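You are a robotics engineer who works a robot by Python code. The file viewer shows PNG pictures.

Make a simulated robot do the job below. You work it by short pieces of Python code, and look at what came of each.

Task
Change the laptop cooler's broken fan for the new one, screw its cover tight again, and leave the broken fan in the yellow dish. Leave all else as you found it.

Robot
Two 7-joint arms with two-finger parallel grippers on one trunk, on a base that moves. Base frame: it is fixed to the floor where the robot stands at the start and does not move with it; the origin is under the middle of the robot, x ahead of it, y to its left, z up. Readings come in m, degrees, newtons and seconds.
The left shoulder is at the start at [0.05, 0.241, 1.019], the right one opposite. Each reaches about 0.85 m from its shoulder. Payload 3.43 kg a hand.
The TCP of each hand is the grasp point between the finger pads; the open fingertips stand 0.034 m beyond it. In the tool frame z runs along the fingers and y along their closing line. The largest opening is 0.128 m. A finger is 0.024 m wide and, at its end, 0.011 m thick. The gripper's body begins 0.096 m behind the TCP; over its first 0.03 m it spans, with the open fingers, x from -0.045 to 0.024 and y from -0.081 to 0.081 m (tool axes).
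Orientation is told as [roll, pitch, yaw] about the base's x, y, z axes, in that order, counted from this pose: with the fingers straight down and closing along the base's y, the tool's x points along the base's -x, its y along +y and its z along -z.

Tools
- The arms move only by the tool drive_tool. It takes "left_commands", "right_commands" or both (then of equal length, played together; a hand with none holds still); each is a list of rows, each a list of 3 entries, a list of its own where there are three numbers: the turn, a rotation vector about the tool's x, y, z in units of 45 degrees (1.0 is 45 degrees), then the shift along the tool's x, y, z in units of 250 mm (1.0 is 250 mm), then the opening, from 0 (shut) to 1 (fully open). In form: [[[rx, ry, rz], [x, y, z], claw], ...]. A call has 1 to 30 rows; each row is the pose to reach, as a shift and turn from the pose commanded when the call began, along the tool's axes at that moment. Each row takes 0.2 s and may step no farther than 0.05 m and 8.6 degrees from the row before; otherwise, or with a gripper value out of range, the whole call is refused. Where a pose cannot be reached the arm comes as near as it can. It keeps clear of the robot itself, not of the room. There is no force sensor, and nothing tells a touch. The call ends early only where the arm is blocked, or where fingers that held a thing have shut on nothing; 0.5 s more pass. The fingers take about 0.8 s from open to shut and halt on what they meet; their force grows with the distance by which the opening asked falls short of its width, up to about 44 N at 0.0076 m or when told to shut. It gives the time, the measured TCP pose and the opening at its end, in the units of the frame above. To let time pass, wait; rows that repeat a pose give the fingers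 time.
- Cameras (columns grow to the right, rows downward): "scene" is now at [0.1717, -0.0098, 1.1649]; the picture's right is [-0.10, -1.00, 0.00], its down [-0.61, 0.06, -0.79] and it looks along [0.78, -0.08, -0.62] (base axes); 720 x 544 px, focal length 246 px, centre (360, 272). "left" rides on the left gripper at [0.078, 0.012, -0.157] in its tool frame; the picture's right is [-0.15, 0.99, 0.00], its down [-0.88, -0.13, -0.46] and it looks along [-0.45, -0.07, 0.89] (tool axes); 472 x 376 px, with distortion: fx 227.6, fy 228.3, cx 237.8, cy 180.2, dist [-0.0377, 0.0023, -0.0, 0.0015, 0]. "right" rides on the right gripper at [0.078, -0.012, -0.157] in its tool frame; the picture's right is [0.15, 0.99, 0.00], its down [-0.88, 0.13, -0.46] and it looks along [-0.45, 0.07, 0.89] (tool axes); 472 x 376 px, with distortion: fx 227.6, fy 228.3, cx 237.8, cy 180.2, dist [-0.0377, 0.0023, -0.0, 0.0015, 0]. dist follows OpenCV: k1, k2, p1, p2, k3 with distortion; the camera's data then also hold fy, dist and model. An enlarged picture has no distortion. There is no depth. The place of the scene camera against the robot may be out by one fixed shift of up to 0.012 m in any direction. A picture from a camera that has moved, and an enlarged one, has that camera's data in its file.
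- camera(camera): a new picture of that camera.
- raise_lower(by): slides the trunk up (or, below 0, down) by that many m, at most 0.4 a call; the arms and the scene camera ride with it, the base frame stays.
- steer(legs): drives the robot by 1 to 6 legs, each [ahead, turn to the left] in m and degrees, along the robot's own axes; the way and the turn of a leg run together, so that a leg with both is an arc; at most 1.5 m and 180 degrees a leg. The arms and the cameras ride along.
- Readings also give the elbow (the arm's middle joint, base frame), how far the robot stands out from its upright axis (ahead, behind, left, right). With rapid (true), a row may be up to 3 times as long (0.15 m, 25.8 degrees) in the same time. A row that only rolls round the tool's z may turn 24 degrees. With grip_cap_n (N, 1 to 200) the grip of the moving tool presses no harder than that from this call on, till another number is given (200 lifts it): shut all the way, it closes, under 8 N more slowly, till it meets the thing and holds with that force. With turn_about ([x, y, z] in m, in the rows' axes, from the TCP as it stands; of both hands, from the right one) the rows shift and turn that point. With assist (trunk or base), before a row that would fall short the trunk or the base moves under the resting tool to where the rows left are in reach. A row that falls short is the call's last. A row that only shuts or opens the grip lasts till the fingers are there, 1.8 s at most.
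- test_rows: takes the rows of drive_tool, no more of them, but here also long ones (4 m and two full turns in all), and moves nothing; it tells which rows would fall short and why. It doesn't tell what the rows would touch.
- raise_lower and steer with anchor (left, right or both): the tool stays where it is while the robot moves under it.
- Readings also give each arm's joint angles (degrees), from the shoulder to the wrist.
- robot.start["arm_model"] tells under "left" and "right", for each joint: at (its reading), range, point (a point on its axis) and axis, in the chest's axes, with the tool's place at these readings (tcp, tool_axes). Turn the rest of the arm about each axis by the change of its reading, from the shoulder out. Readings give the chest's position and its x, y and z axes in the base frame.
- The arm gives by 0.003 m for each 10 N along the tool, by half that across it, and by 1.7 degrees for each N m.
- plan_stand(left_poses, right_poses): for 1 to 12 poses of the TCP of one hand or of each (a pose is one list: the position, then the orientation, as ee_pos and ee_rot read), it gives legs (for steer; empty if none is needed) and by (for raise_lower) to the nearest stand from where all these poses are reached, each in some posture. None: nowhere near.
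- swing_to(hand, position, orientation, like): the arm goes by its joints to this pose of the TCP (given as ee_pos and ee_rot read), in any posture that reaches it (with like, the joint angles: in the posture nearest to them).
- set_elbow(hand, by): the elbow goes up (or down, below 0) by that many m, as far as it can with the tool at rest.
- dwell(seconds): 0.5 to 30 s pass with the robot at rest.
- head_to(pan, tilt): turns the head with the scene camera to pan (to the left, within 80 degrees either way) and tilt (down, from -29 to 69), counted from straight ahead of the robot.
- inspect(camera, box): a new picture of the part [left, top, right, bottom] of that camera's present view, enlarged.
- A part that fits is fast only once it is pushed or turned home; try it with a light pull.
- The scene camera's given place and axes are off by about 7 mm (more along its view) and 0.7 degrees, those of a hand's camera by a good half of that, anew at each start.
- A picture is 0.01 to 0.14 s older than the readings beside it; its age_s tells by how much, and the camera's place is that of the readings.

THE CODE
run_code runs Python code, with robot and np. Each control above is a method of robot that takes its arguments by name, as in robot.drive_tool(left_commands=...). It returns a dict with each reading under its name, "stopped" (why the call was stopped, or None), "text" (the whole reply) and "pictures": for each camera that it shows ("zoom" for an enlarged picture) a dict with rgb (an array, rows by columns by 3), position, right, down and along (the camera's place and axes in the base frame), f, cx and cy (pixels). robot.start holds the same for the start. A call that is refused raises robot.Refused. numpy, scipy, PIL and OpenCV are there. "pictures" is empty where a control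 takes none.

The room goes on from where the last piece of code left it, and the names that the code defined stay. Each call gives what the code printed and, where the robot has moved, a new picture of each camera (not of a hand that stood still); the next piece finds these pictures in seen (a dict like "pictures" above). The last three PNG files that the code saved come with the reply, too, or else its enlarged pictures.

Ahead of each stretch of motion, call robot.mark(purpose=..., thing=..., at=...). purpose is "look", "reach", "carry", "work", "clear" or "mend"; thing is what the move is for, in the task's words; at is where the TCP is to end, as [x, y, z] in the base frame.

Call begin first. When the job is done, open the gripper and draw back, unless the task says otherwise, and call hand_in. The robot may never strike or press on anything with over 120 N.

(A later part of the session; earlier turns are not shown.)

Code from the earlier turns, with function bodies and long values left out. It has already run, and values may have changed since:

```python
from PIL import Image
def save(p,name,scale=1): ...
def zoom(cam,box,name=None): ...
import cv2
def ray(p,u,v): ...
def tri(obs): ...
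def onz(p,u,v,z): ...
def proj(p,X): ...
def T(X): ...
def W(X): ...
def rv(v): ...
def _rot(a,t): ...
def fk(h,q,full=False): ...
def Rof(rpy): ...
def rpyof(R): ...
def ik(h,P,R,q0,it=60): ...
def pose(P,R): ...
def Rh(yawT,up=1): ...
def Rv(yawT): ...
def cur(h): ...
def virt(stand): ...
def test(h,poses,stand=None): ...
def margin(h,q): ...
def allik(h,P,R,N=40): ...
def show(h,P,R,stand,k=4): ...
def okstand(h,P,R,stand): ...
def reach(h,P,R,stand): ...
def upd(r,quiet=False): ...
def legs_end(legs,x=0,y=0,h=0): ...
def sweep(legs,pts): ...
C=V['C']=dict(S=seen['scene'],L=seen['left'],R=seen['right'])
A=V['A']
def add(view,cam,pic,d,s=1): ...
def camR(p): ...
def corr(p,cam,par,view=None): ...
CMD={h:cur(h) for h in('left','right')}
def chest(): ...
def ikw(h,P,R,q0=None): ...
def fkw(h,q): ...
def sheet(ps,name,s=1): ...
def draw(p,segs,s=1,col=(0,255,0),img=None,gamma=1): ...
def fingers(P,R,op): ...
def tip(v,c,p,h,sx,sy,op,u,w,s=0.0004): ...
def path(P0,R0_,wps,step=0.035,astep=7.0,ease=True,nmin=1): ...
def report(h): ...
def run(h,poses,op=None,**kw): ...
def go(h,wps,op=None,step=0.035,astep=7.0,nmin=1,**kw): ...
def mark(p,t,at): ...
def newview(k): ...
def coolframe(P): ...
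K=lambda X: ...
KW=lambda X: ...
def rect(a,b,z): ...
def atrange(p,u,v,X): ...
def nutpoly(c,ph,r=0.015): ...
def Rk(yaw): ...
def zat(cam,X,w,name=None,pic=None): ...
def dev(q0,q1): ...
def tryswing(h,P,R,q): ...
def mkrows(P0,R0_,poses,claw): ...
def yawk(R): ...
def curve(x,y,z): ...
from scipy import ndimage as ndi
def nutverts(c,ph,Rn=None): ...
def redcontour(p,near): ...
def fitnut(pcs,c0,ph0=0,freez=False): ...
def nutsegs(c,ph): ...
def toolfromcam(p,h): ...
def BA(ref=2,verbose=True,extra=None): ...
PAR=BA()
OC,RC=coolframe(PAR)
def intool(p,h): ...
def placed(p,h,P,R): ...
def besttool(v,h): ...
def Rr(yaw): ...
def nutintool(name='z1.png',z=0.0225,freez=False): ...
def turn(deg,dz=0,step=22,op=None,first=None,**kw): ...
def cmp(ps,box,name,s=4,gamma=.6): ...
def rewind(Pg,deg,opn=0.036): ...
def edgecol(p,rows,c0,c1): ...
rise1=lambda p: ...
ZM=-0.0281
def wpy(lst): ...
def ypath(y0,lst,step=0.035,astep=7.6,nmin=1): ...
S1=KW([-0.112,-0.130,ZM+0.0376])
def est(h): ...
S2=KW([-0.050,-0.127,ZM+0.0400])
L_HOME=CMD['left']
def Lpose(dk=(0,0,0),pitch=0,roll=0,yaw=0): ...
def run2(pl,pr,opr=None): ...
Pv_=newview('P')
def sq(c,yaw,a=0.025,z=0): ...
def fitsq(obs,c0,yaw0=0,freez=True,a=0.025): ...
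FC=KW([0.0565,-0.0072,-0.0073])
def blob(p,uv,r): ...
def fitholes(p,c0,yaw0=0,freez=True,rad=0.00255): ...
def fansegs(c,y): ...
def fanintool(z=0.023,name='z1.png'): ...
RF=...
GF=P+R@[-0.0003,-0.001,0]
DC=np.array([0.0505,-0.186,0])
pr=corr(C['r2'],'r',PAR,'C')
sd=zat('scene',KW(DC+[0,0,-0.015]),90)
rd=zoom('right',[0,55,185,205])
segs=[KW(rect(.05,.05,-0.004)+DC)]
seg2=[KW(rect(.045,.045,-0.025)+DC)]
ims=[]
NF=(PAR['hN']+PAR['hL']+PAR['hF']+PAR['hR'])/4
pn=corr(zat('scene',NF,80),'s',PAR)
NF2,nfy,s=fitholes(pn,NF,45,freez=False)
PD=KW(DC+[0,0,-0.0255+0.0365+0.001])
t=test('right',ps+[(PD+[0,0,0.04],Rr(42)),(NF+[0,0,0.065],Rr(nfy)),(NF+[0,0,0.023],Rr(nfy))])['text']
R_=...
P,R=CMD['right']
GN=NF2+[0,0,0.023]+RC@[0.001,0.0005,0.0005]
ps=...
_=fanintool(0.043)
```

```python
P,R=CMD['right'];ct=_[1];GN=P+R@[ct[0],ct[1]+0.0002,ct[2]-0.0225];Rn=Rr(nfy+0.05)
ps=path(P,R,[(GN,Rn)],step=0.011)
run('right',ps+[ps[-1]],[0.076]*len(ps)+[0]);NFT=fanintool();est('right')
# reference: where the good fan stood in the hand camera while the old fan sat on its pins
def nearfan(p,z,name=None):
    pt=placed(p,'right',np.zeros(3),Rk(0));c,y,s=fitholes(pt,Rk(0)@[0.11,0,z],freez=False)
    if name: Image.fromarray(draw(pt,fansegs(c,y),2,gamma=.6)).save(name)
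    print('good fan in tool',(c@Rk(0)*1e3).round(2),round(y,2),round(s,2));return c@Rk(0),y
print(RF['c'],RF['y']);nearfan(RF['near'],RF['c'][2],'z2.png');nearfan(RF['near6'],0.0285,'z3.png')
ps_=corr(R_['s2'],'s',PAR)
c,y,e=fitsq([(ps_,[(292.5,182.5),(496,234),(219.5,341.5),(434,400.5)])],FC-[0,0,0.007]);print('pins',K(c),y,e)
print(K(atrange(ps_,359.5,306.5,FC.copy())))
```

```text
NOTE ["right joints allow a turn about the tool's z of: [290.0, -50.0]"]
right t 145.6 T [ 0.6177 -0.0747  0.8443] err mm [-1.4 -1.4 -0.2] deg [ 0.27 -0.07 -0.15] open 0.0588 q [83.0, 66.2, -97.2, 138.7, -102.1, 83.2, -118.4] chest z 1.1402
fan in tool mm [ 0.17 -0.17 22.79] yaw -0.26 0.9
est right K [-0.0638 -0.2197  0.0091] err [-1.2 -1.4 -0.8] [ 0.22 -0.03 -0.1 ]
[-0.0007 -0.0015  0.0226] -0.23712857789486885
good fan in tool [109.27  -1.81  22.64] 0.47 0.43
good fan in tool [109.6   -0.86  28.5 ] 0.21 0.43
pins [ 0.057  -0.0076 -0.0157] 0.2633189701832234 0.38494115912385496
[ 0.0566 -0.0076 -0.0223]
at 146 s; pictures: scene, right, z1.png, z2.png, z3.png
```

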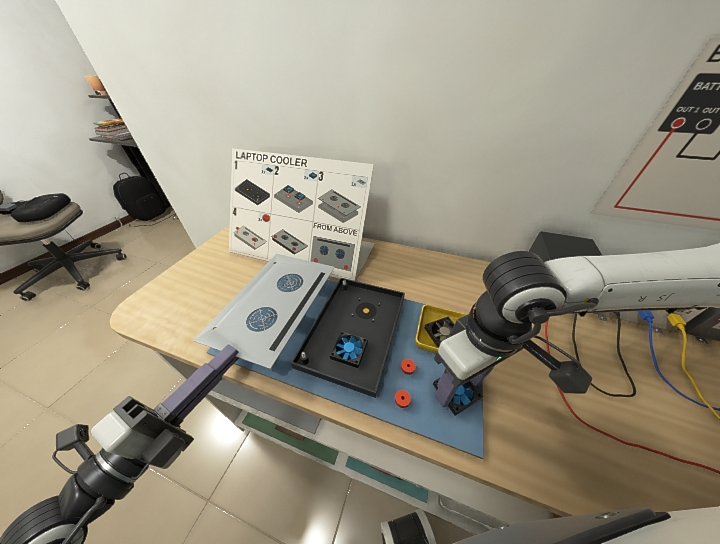

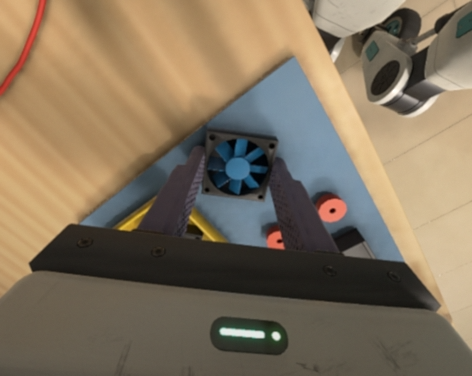

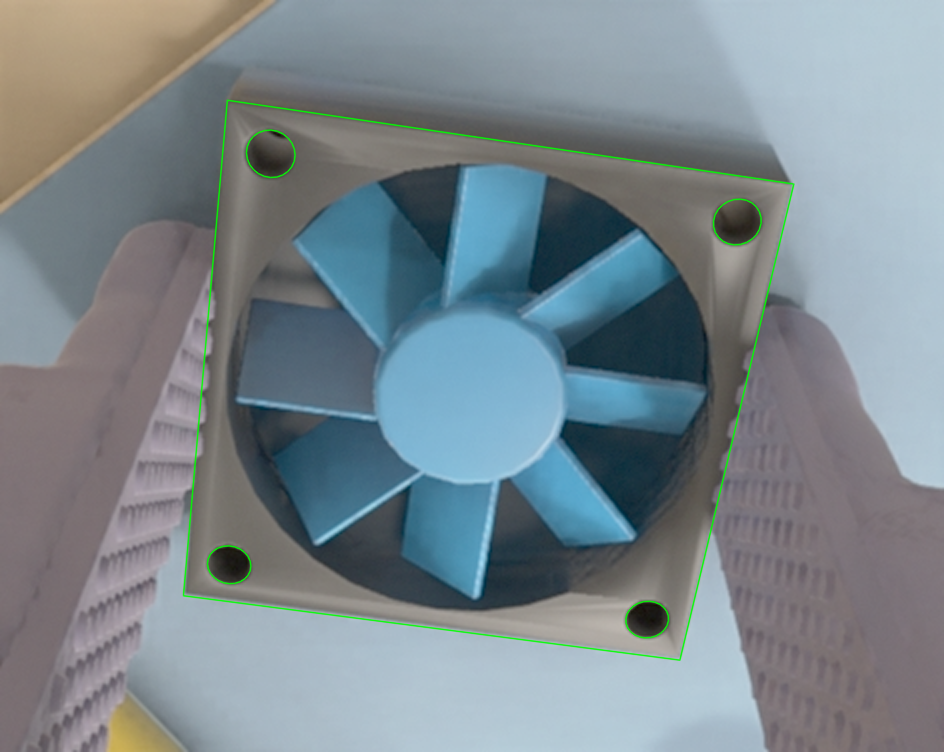

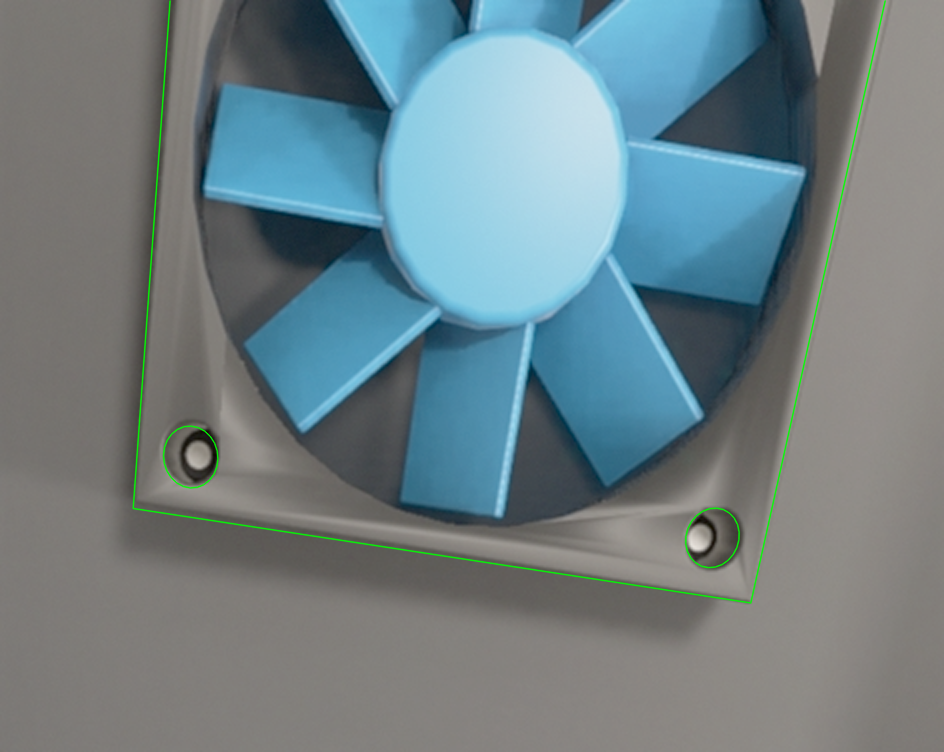

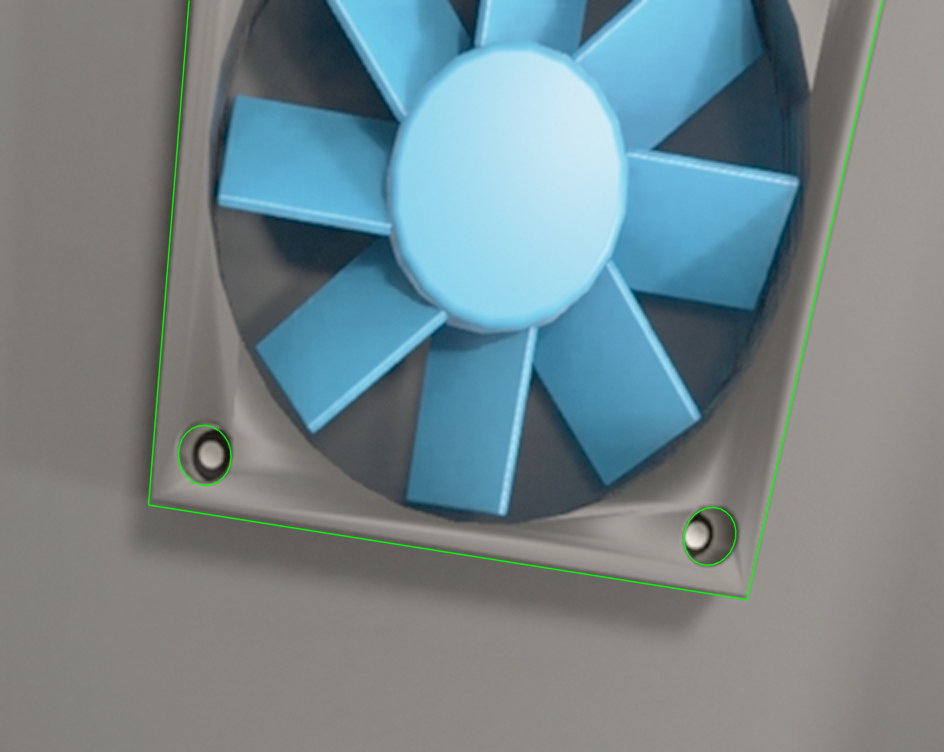

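```python
P=CMD['right'][0];GI=GF+RC@[0.0004,0,0.0003]
ps=ypath(nfy,[(P+[0,0,0.018],nfy),(P+[0,0,0.046]+0.012*RC[:,1]+0.006*RC[:,0],42),(GI+[0,0,0.04]-0.012*RC[:,1]-0.006*RC[:,0],2),(GI+[0,0,0.018],0),(GI+[0,0,0.0115],0)],step=[.011,.02,.04,.016,.006])
t=test('right',ps)['text'];print(len(ps),t)
assert 'every' in t
mark('carry',"new fan",GI);run('right',ps);est('right');NFT=fanintool(name=None)
def brightspot(p,uv,r=14):
    g=np.asarray(p['rgb']).astype(float).min(2);u,v=np.round(uv).astype(int);w=cv2.GaussianBlur(g,(0,0),2)[v-r:v+r+1,u-r:u+r+1]
    j,i=np.unravel_index(w.argmax(),w.shape);u+=i-r;v+=j-r;w=g[v-9:v+10,u-9:u+10];m=np.clip((w/w.max()-0.35)*6,0,1)
    y,x=ndi.center_of_mass(m);return np.array([u-9+x,v-9+y])
nr=zoom('right',[195,0,315,96]);sc=zat('scene',KW([0.055,-0.008,-0.008]),70)
sheet([draw(RF['near6'],[],1.5,gamma=.6),draw(nr,[],1.5,gamma=.6)],'z1.png');sheet([RF['s6'],sc],'z2.png')
```

```text
13 every row is in reach
NOTE ["right joints allow a turn about the tool's z of: [260.0, -80.0]"]
right t 148.6 T [0.7407 0.1373 0.8616] err mm [-0.9  0.3 -0.6] deg [ 0.1  -0.2  -0.05] open 0.0588 q [85.9, 27.2, -91.6, 84.1, -93.5, 86.4, -89.4] chest z 1.1405
est right K [ 0.0557 -0.0061  0.0267] err [-1.1  0.2 -0.9] [ 0.03 -0.16 -0.05]
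fan in tool mm [ 0.16 -0.11 23.  ] yaw -0.24 0.89
at 149 s; pictures: scene, right, z1.png, z2.png
```

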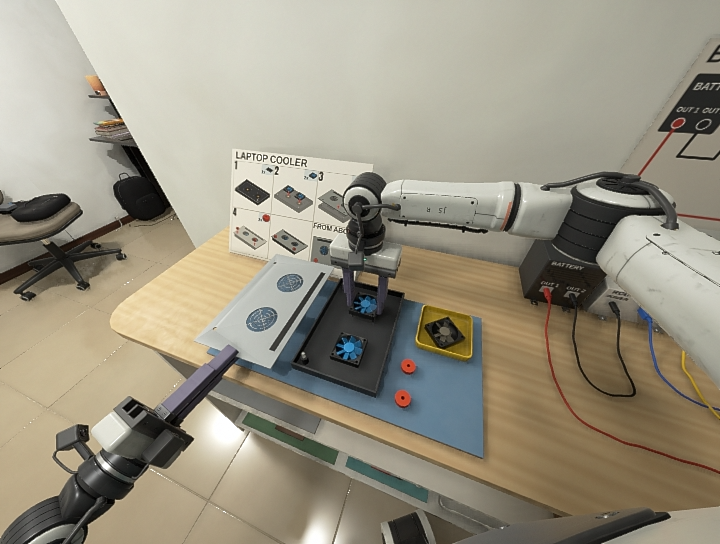

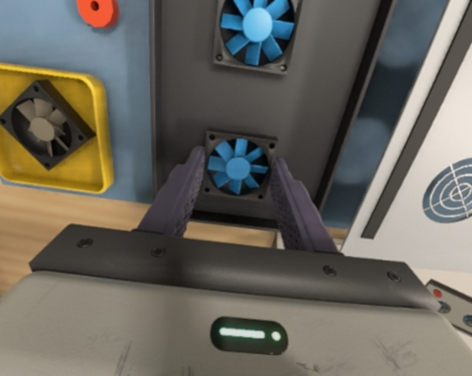

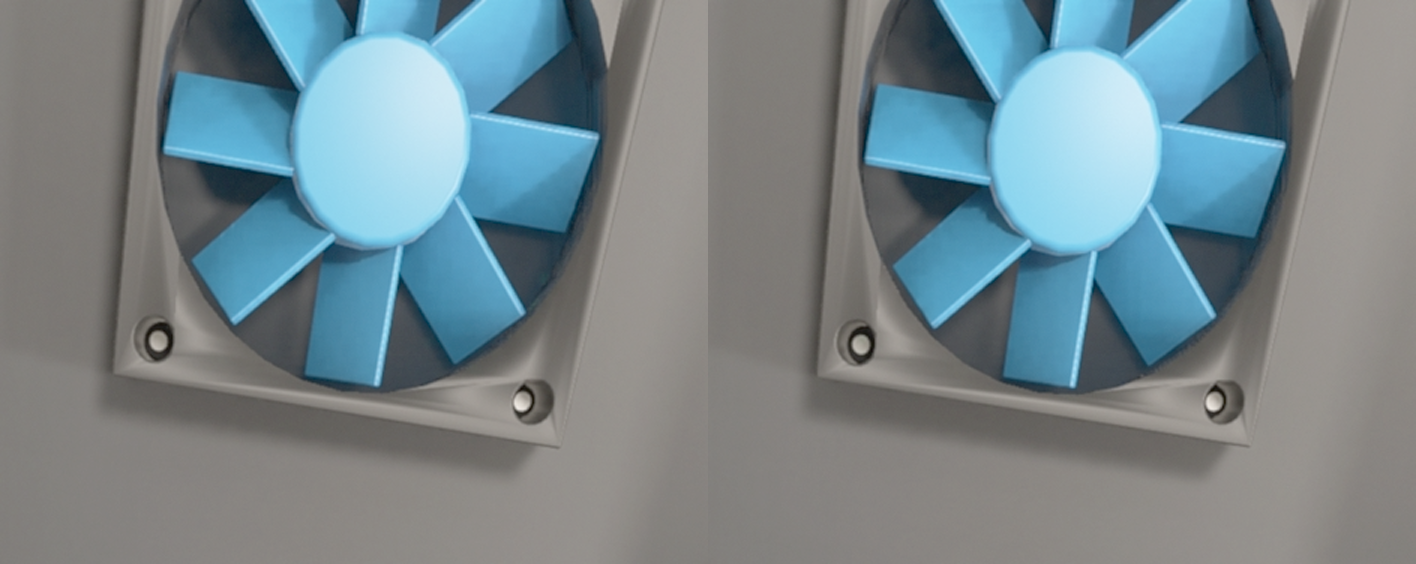

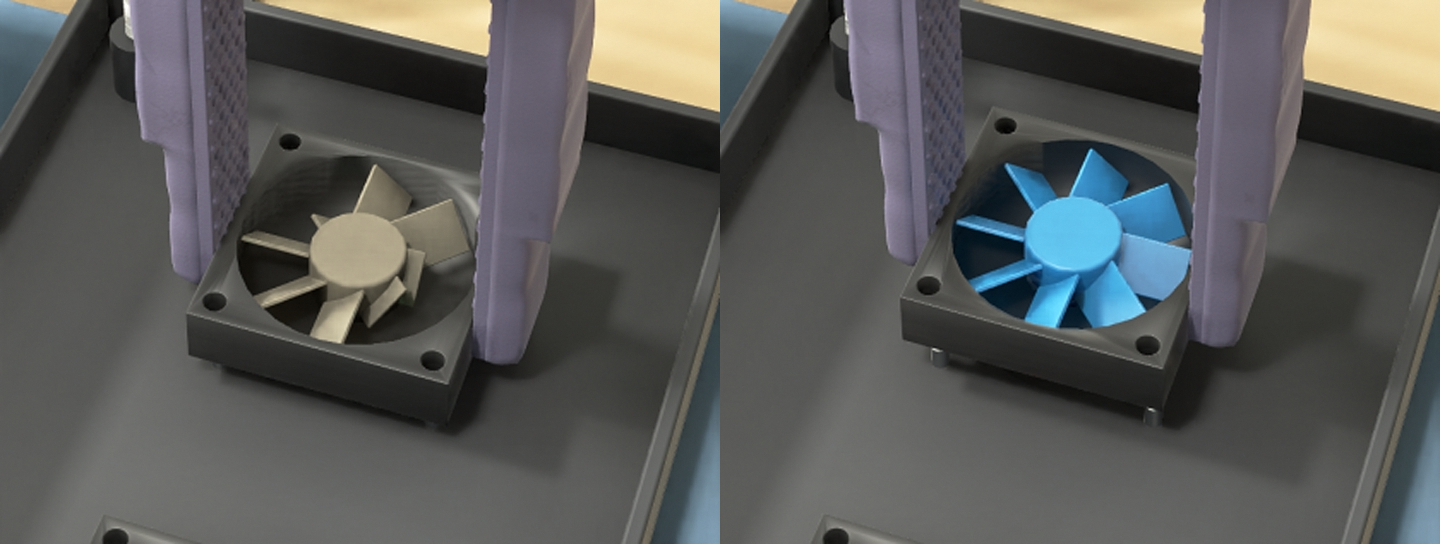

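```python
def pinsintool(p,z,guess=((104,227),(346,267))):
    pt=placed(p,'right',np.zeros(3),Rk(0));X=np.array([onz(pt,*brightspot(p,np.array(g)),-z)@Rk(0) for g in guess]);return X
X0=pinsintool(RF['near'],0.02264+0.008,((99,227),(350,268)));print(X0*1e3,np.linalg.norm(X0[1]-X0[0]))
D0=X0.mean(0)-RF['c'];w0=np.linalg.norm(X0[1]-X0[0]);a0=np.arctan2(*(X0[1]-X0[0])[:2])
def seatintool(p):
    z=0.04
    for i in range(3):
        X=pinsintool(p,z);z=(z+0.16)*w0/np.linalg.norm(X[1]-X[0])-0.16
    X=pinsintool(p,z);a=np.arctan2(*(X[1]-X[0])[:2])-a0
    return (X.mean(0)-rv([0,0,-a])@D0)*1e3,(X.mean(0)-D0)*1e3,np.degrees(a)
print('at +6',seatintool(RF['near6']),RF['fan6'][1]*1e3);print('now',seatintool(nr),NFT[1]*1e3)
for nm,p,dz in(('seat',RF['s2'],0),('+6',RF['s6'],0.006),('now',sc,0.0117)):
    c,y,s=fitholes(corr(p,'s',PAR),FC+[0,0,dz],freez=False);print(nm,K(c)*1e3,y,s)
```

```text
[[ 84.2697 -26.6178  30.64  ]
 [ 83.9842  23.0925  30.64  ]] 0.04971114425486621
at +6 (array([-0.3564, -0.8932, 28.6325]), array([-0.3563, -0.8466, 28.6325]), np.float64(-0.0314805809363678)) [-0.1906 -0.091  22.5317]
now (array([-0.6969, -1.8773, 34.4954]), array([-0.6981, -2.1257, 34.4954]), np.float64(0.16791685847999663)) [ 0.1649 -0.1072 23.0022]
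seat [56.578  -7.5745 -7.3   ] 0.15408080394557697 0.9252403378486633
+6 [56.6357 -6.809  -1.3   ] 0.1005700468558266 0.6966387033462524
now [55.9905 -5.9029  4.4   ] -0.08674167612144115 0.6964027881622314
at 149 s; pictures: none, as the robot has not moved
```

```python
def fancheck(name='z1.png'):
    f=fanintool(name=None);nr=zoom('right',[195,0,315,96]);sc=zat('scene',KW([0.055,-0.008,-0.008]),70,name)
    a,b,y=seatintool(nr);d=a-f[1]*1e3;print('seat - fan (tool mm)',d.round(2),'yaw',round(y,2))
    c,y,s=fitholes(corr(sc,'s',PAR),FC+[0,0,d[2]*1e-3],freez=False);print('scene: fan - seat (K mm)',(K(c)*1e3-[56.578,-7.5745,-7.3]).round(2),round(y-0.154,2));return d
GI=GI+RC@[0.0007,-0.0016,0]
run('right',[(GI+[0,0,0.0088],Rr(0.2))]);d=fancheck()
```

```text
NOTE ["right joints allow a turn about the tool's z of: [260.0, -80.0]"]
right t 149.3 T [0.7403 0.1358 0.8587] err mm [-2.   0.4 -0.8] deg [ 0.1  -0.1  -0.25] open 0.0588 q [85.7, 27.4, -91.7, 84.2, -93.6, 86.2, -89.5] chest z 1.1405
fan in tool mm [ 0.21 -0.11 22.91] yaw -0.28 0.88
seat - fan (tool mm) [-0.01 -0.29  9.53] yaw 0.1
scene: fan - seat (K mm) [0.13 0.22 9.53] -0.25
at 149 s; pictures: scene, z1.png
```

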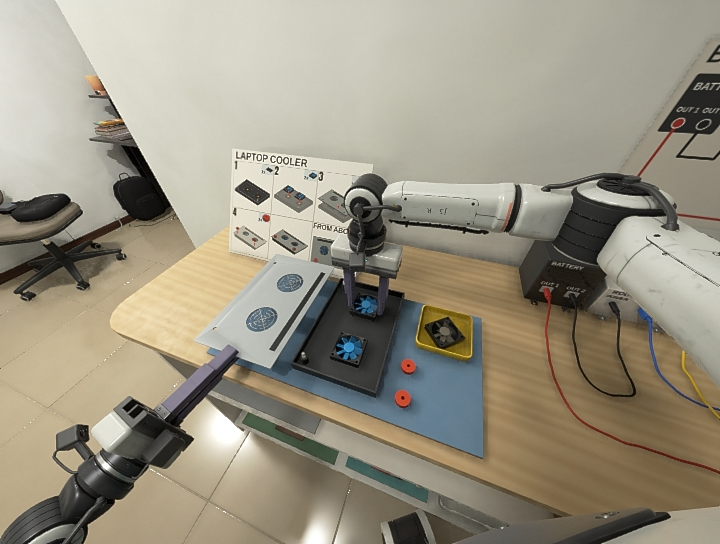

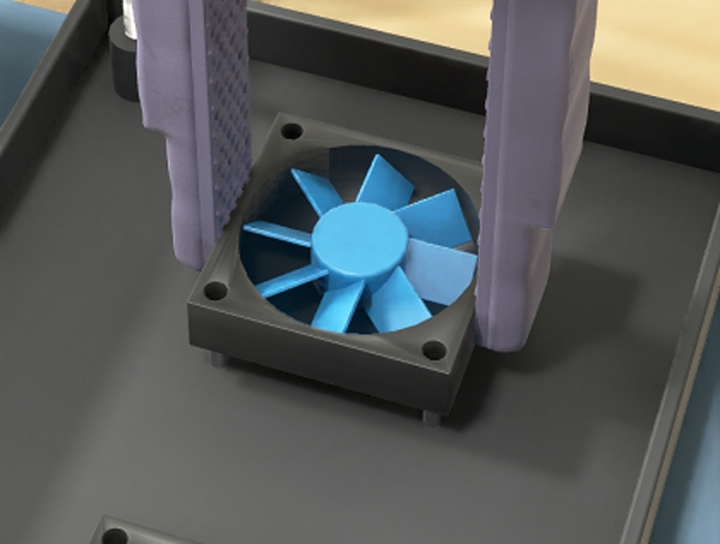

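```python
GI=GI+RC@[0,-0.0003,0]
run('right',[(GI+[0,0,z],Rr(0.25)) for z in(0.007,0.005,0.003,0.001,-0.0005)]);d=fancheck();est('right');_=fanintool(name='z2.png')
```

```text
NOTE ["right joints allow a turn about the tool's z of: [260.0, -80.0]"]
right t 150.8 T [0.7413 0.1355 0.8507] err mm [-1.   0.4  0.5] deg [ 0.2 -0.1 -0.2] open 0.0588 q [84.8, 27.6, -92.0, 84.2, -94.3, 85.1, -89.7] chest z 1.1405
fan in tool mm [ 0.17 -0.1  22.91] yaw -0.18 0.86
seat - fan (tool mm) [ 0.13  0.42 -0.06] yaw -0.01
scene: fan - seat (K mm) [ 0.36 -0.52 -0.06] -0.12
est right K [ 0.0572 -0.0074  0.015 ] err [-0.3  0.8 -0.6] [ 0.15 -0.15 -0.21]
fan in tool mm [ 0.18 -0.1  22.9 ] yaw -0.18 0.85
at 151 s; pictures: scene, right, z1.png, z2.png
```

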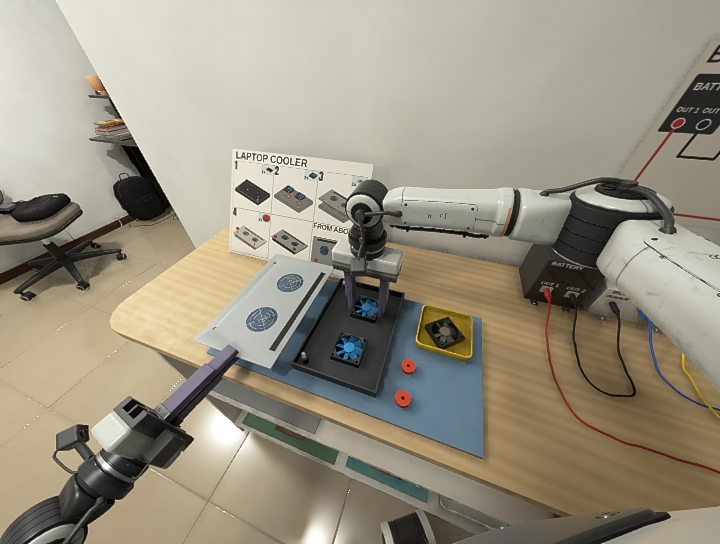

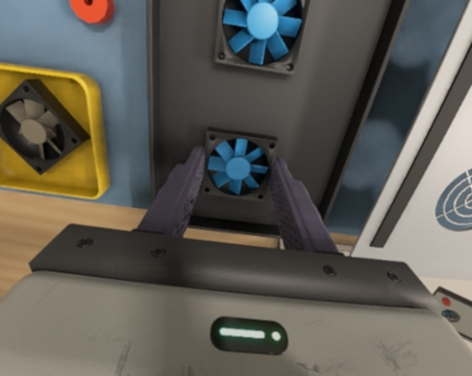

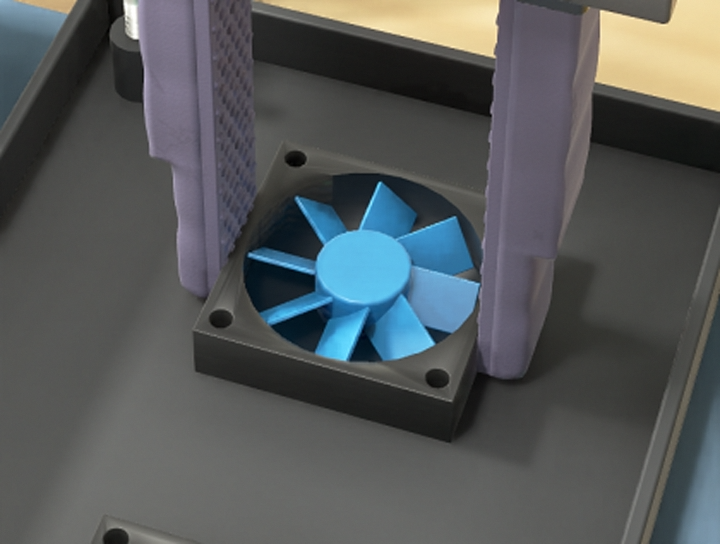

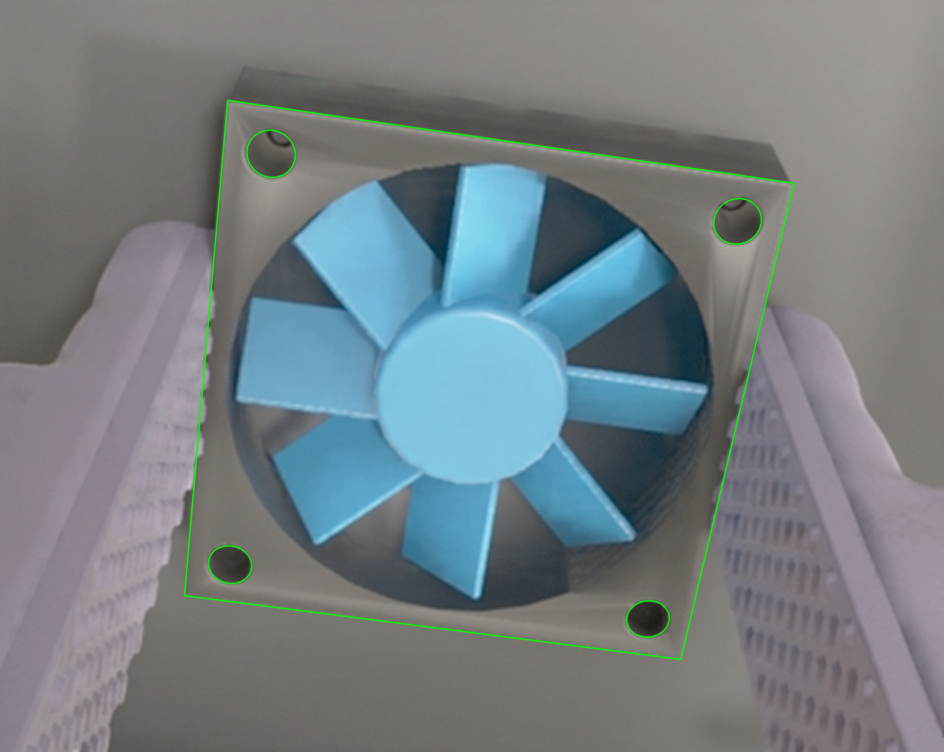

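```python
GI=GI+RC@[0,0.0004,0]
mark('work',"new fan",GI)
run('right',[(GI+[0,0,z],Rr(0.25)) for z in(-0.003,-0.005,-0.007)]);d=fancheck(None);est('right')
run('right',[(GI+[0,0,z],Rr(0.25)) for z in(-0.003,0.0,0.0012)]);d=fancheck();est('right')
s=zoom('scene',[270,265,440,405]);sheet([RF['s'],s],'z2.png')
```

```text
NOTE ["right joints allow a turn about the tool's z of: [260.0, -80.0]"]
right t 151.6 T [0.7414 0.1355 0.8506] err mm [-0.9  0.1  6.9] deg [ 0.1  0.  -0.2] open 0.0588 q [84.6, 27.4, -92.0, 83.7, -94.2, 85.1, -90.0] chest z 1.1408
fan in tool mm [ 0.17 -0.1  22.9 ] yaw -0.18 0.85
seat - fan (tool mm) [0.17 0.23 0.38] yaw -0.11
scene: fan - seat (K mm) [-0.01 -0.58  0.38] -0.13
est right K [ 0.0574 -0.0072  0.0145] err [-0.1  0.6  5.4] [ 0.06 -0.   -0.25]
NOTE ["right joints allow a turn about the tool's z of: [260.0, -80.0]"]
right t 152.9 T [0.7414 0.1359 0.8531] err mm [-0.9  0.4  1.2] deg [ 0.1  0.  -0.2] open 0.0588 q [85.0, 27.6, -91.8, 84.1, -94.1, 85.5, -89.8] chest z 1.1404
fan in tool mm [ 0.27 -0.12 22.86] yaw -0.17 0.85
seat - fan (tool mm) [0.29 0.41 3.28] yaw -0.04
scene: fan - seat (K mm) [ 0.07 -0.63  3.28] -0.13
est right K [ 0.0569 -0.0076  0.0179] err [-0.6  0.2  0.6] [ 0.08 -0.03 -0.18]
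at 153 s; pictures: scene, z1.png, z2.png
```

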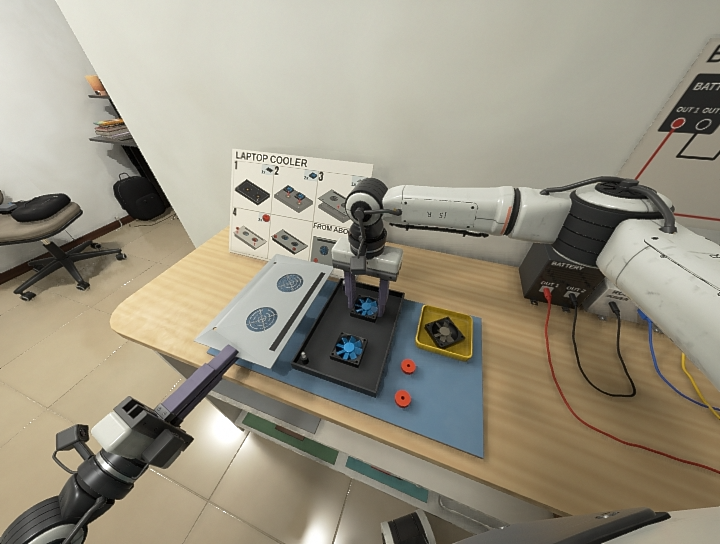

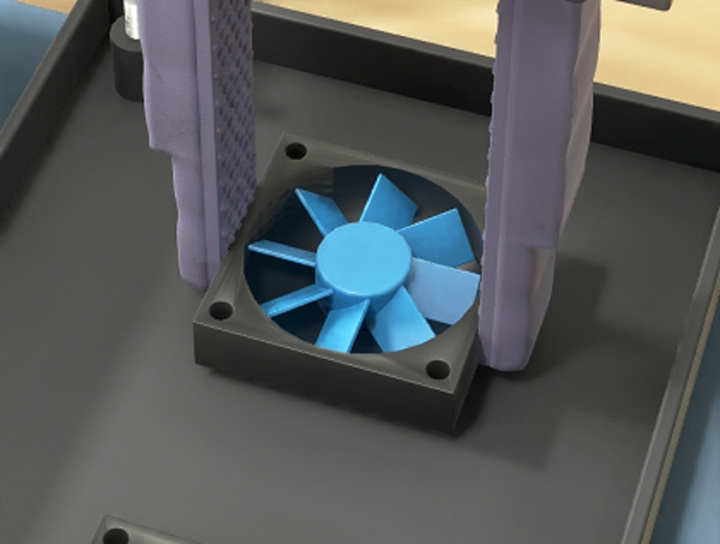

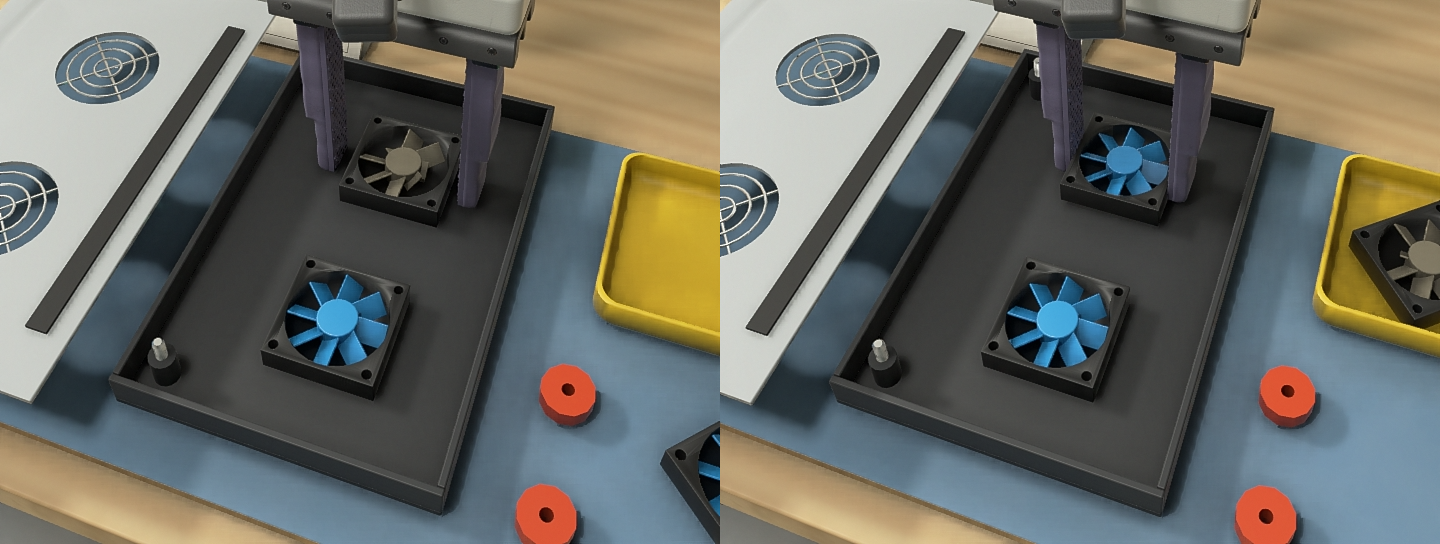

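```python
mark('work',"new fan",GI)
run('right',[(GI+[0,0,z],Rr(0.3)) for z in(0.006,0.013,0.020,0.022,0.017,0.011,0.0088)]);d=fancheck()
```

```text
NOTE ["right joints allow a turn about the tool's z of: [260.0, -80.0]"]
right t 154.6 T [0.7425 0.1342 0.8604] err mm [ 0.2 -1.3  0.9] deg [ 0.1   0.   -0.25] open 0.0588 q [85.5, 27.6, -91.4, 84.2, -93.7, 86.2, -89.8] chest z 1.1404
fan in tool mm [ 0.19 -0.11 22.93] yaw -0.23 0.9
seat - fan (tool mm) [0.65 0.42 9.6 ] yaw 0.08
scene: fan - seat (K mm) [ 0.65 -0.55  9.6 ] -0.11
at 155 s; pictures: scene, right, z1.png
```

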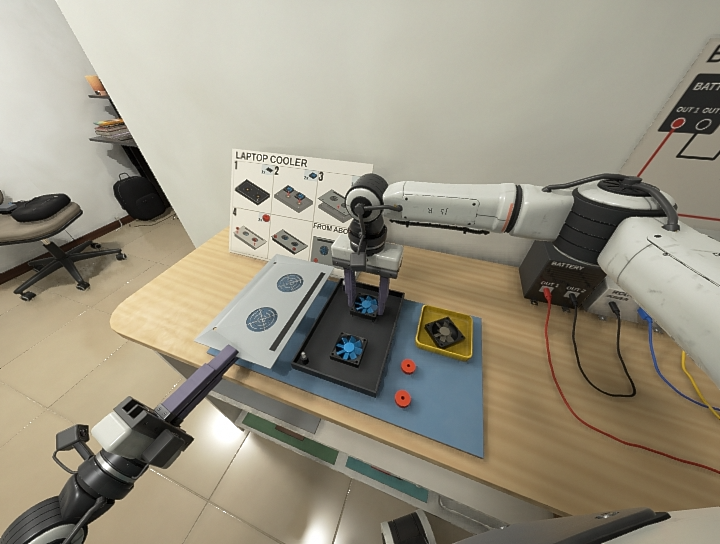

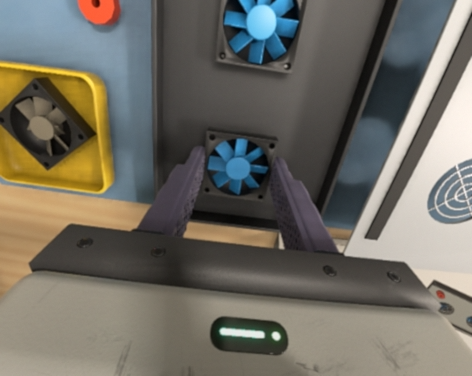

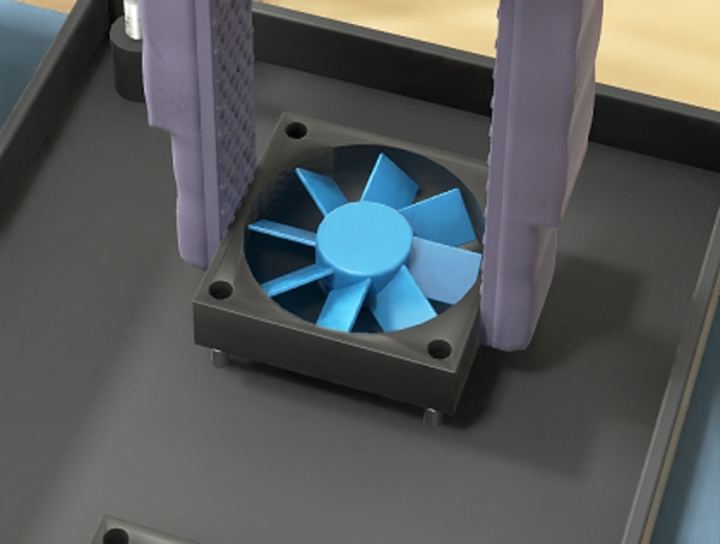

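```python
GI=GI+RC@[-0.0006,0.0005,0]
run('right',[(GI+[0,0,z],Rr(0.35)) for z in(0.0075,0.006,0.004,0.001,-0.0015)]);d=fancheck(None)
if d[2]<1.2:
    run('right',[(GI+[0,0,z],Rr(0.35)) for z in(-0.005,-0.008,-0.0105,-0.011,-0.007,-0.0038)]);d=fancheck(None)
    mark('clear',"new fan",GI+[0,0,0.05])
    run('right',[(GI+[0,0,-0.003],Rr(0.35))],0.072);d=fancheck();_=fanintool(name='z2.png')
```

```text
NOTE ["right joints allow a turn about the tool's z of: [260.0, -80.0]"]
right t 156.4 T [0.7413 0.1367 0.8504] err mm [-0.4  0.7  1.2] deg [ 0.1  0.  -0.3] open 0.0588 q [84.6, 27.4, -91.8, 83.9, -94.3, 85.3, -89.9] chest z 1.1404
fan in tool mm [ 0.19 -0.09 22.77] yaw -0.28 0.83
seat - fan (tool mm) [-0.   -0.29  0.72] yaw -0.08
scene: fan - seat (K mm) [-0.46 -0.11  0.72] -0.11
NOTE ["right joints allow a turn about the tool's z of: [260.0, -80.0]"]
right t 157.8 T [0.7413 0.1367 0.8504] err mm [-0.4  0.7  3.5] deg [ 0.1  0.  -0.3] open 0.0588 q [84.6, 27.3, -91.8, 83.7, -94.4, 85.3, -89.9] chest z 1.1397
fan in tool mm [ 0.2  -0.1  22.75] yaw -0.27 0.83
seat - fan (tool mm) [-0.   -0.34  0.86] yaw -0.12
scene: fan - seat (K mm) [-0.57 -0.07  0.86] -0.15
NOTE ["right joints allow a turn about the tool's z of: [260.0, -80.0]"]
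right t 158.6 T [0.7413 0.1365 0.8474] err mm [-0.4  0.5 -0.3] deg [ 0.2  0.1 -0. ] open 0.0715 q [84.4, 27.4, -91.9, 83.8, -94.5, 85.1, -90.2] chest z 1.1398
fan in tool mm [ 0.08  0.18 20.62] yaw -0.15 0.85
seat - fan (tool mm) [-0.01 -0.57  0.35] yaw -0.37
scene: fan - seat (K mm) [-0.34  0.23  0.35] 0.29
fan in tool mm [ 0.07  0.18 20.64] yaw -0.15 0.85
at 159 s; pictures: scene, right, z1.png, z2.png
```

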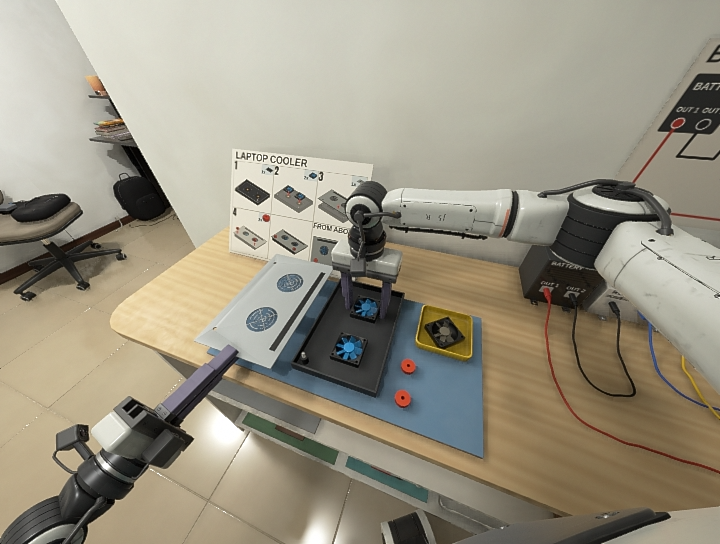

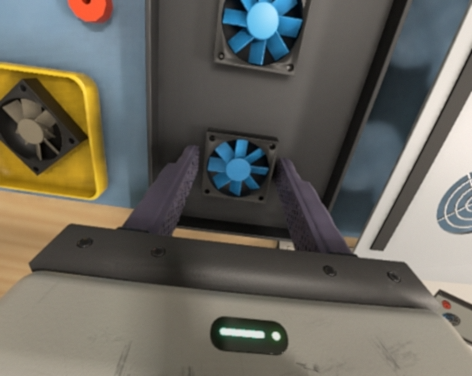

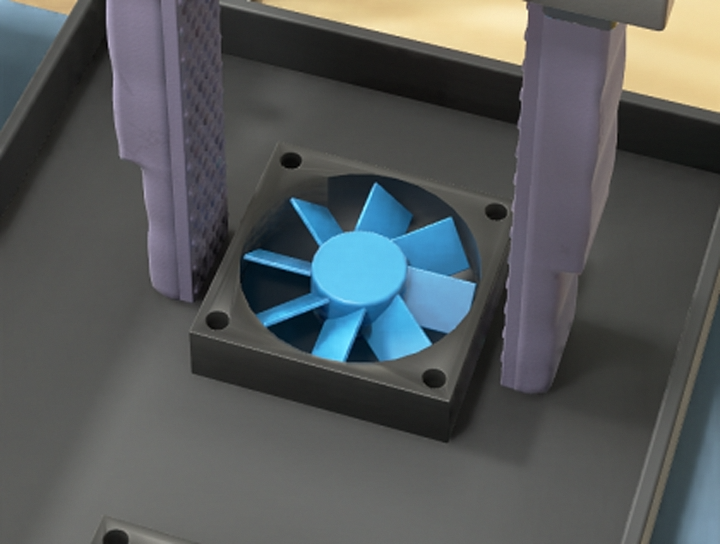

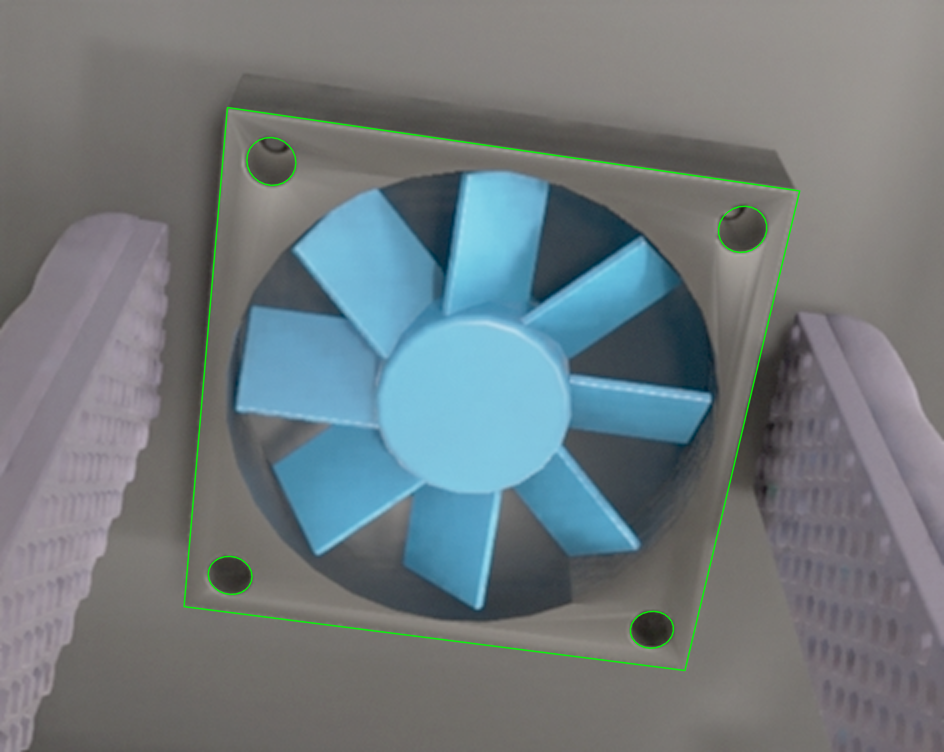

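```python
NS={}
for nm,S in(('a',S1),('b',S2)):
    c0=S.copy();c0[2]=OC[2]+ZM+0.015;p=corr(zat('scene',c0,40),'s',PAR);c,ph,fr=fitnut([p],c0);NS[nm]=(c,ph);print(nm,K(c),ph,fr)
ya=NS['a'][1]+105
if ya>106: ya-=30
GA=NS['a'][0]+[0,0,0.0225]+RC@[0.0008,0.0005,0.0008]
P=CMD['right'][0]
pr=ypath(0.35,[(P+[0,0,0.025],0.35),(P+[0,0,0.058]-0.03*RC[:,1]-0.01*RC[:,0],16),(KW([-0.03,-0.128,0.072]),ya*0.6),(GA+[0,0,0.05]+0.012*RC[:,0],ya-10),(GA+[0,0,0.022],ya)],step=[.012,.025,.035,.03,.015],astep=8.2)
pl=[CMD['left']]*4+path(*CMD['left'],[Lpose((-0.001,0.015,0.029),1.6),Lpose((0,0,0.021),1.6)],step=0.022)+[Lpose((0,0,0.0165),1.6)]
print(len(pl),len(pr),ya)
for a,b in zip(pl,pr): print(K(a[0])[1].round(3)-0.088,K(b[0]))
mark('carry',"laptop cooler's cover",L_HOME[0])
run2(pl,pr,[0.072]*3+list(np.linspace(0.068,0.042,5))+[0.042]*(len(pr)-8));est('left');est('right')
U=newview('U');U['l']=zoom('left',[180,15,290,103]);save(U['l'],'z1.png',2);U['s']=zoom('scene',[270,255,440,405],'z2.png')
U['sa']=zoom('scene',[283,335,323,365]);U['sb']=zoom('scene',[329,265,361,289]);sheet([U['sa'],U['sb'],Pv_['sa'],Pv_['sb']],'z3.png')
```

```text
a [-0.1115 -0.13   -0.0131] -4.821135307021663 0.535234899328859
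b [-0.0501 -0.1279 -0.0131] -6.452829957568181 0.7553571428571428
15 16 100.17886469297834
0.096 [ 0.0569 -0.0073  0.0231]
0.096 [ 0.0569 -0.0073  0.0353]
0.096 [ 0.0549 -0.0146  0.053 ]
0.096 [ 0.0487 -0.0334  0.0701]
0.08200000000000002 [ 0.0403 -0.0496  0.0713]
0.067 [ 0.0293 -0.0681  0.0716]
0.048000000000000015 [ 0.0161 -0.0872  0.0718]
0.02500000000000001 [ 0.0013 -0.105   0.0719]
0.0010000000000000009 [-0.0146 -0.1193  0.072 ]
-0.021999999999999992 [-0.0308 -0.1283  0.072 ]
-0.043 [-0.0497 -0.1316  0.071 ]
-0.06 [-0.0704 -0.1315  0.0683]
-0.074 [-0.0886 -0.1301  0.0643]
-0.08399999999999999 [-0.0999 -0.1295  0.0593]
-0.08399999999999999 [-0.107  -0.1295  0.0481]
16 every row is in reach
None ["left joints allow a turn about the tool's z of: [190.0, -150.0]", "right joints allow a turn about the tool's z of: [330.0, -10.0]"]
left t 162.3 T [0.5239 0.1489 0.8491] err mm [ 0.3 -1.1 -1. ] deg [-0.08  0.07 -0.31] open 0.0023 q [11.5, 45.8, -78.3, 122.5, -87.3, -35.4, 19.8] chest z 1.1398
right t 162.3 T [0.5714 0.0138 0.8645] err mm [-1.  -2.5 -2.3] deg [ 0.02 -0.13  0.17] open 0.0418 q [85.8, 42.4, -94.8, 133.3, -97.5, 86.8, -155.6] chest z 1.1398
est left K [-0.1606  0.0027  0.0149] err [ 0.8 -0.9 -0.6] [-0.11  0.01 -0.18]
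est right K [-0.1119 -0.1314  0.0297] err [-1.2 -1.9 -2.5] [ 0.04 -0.12  0.15]
at 162 s; pictures: scene, right, left, z1.png, z2.png, z3.png
```

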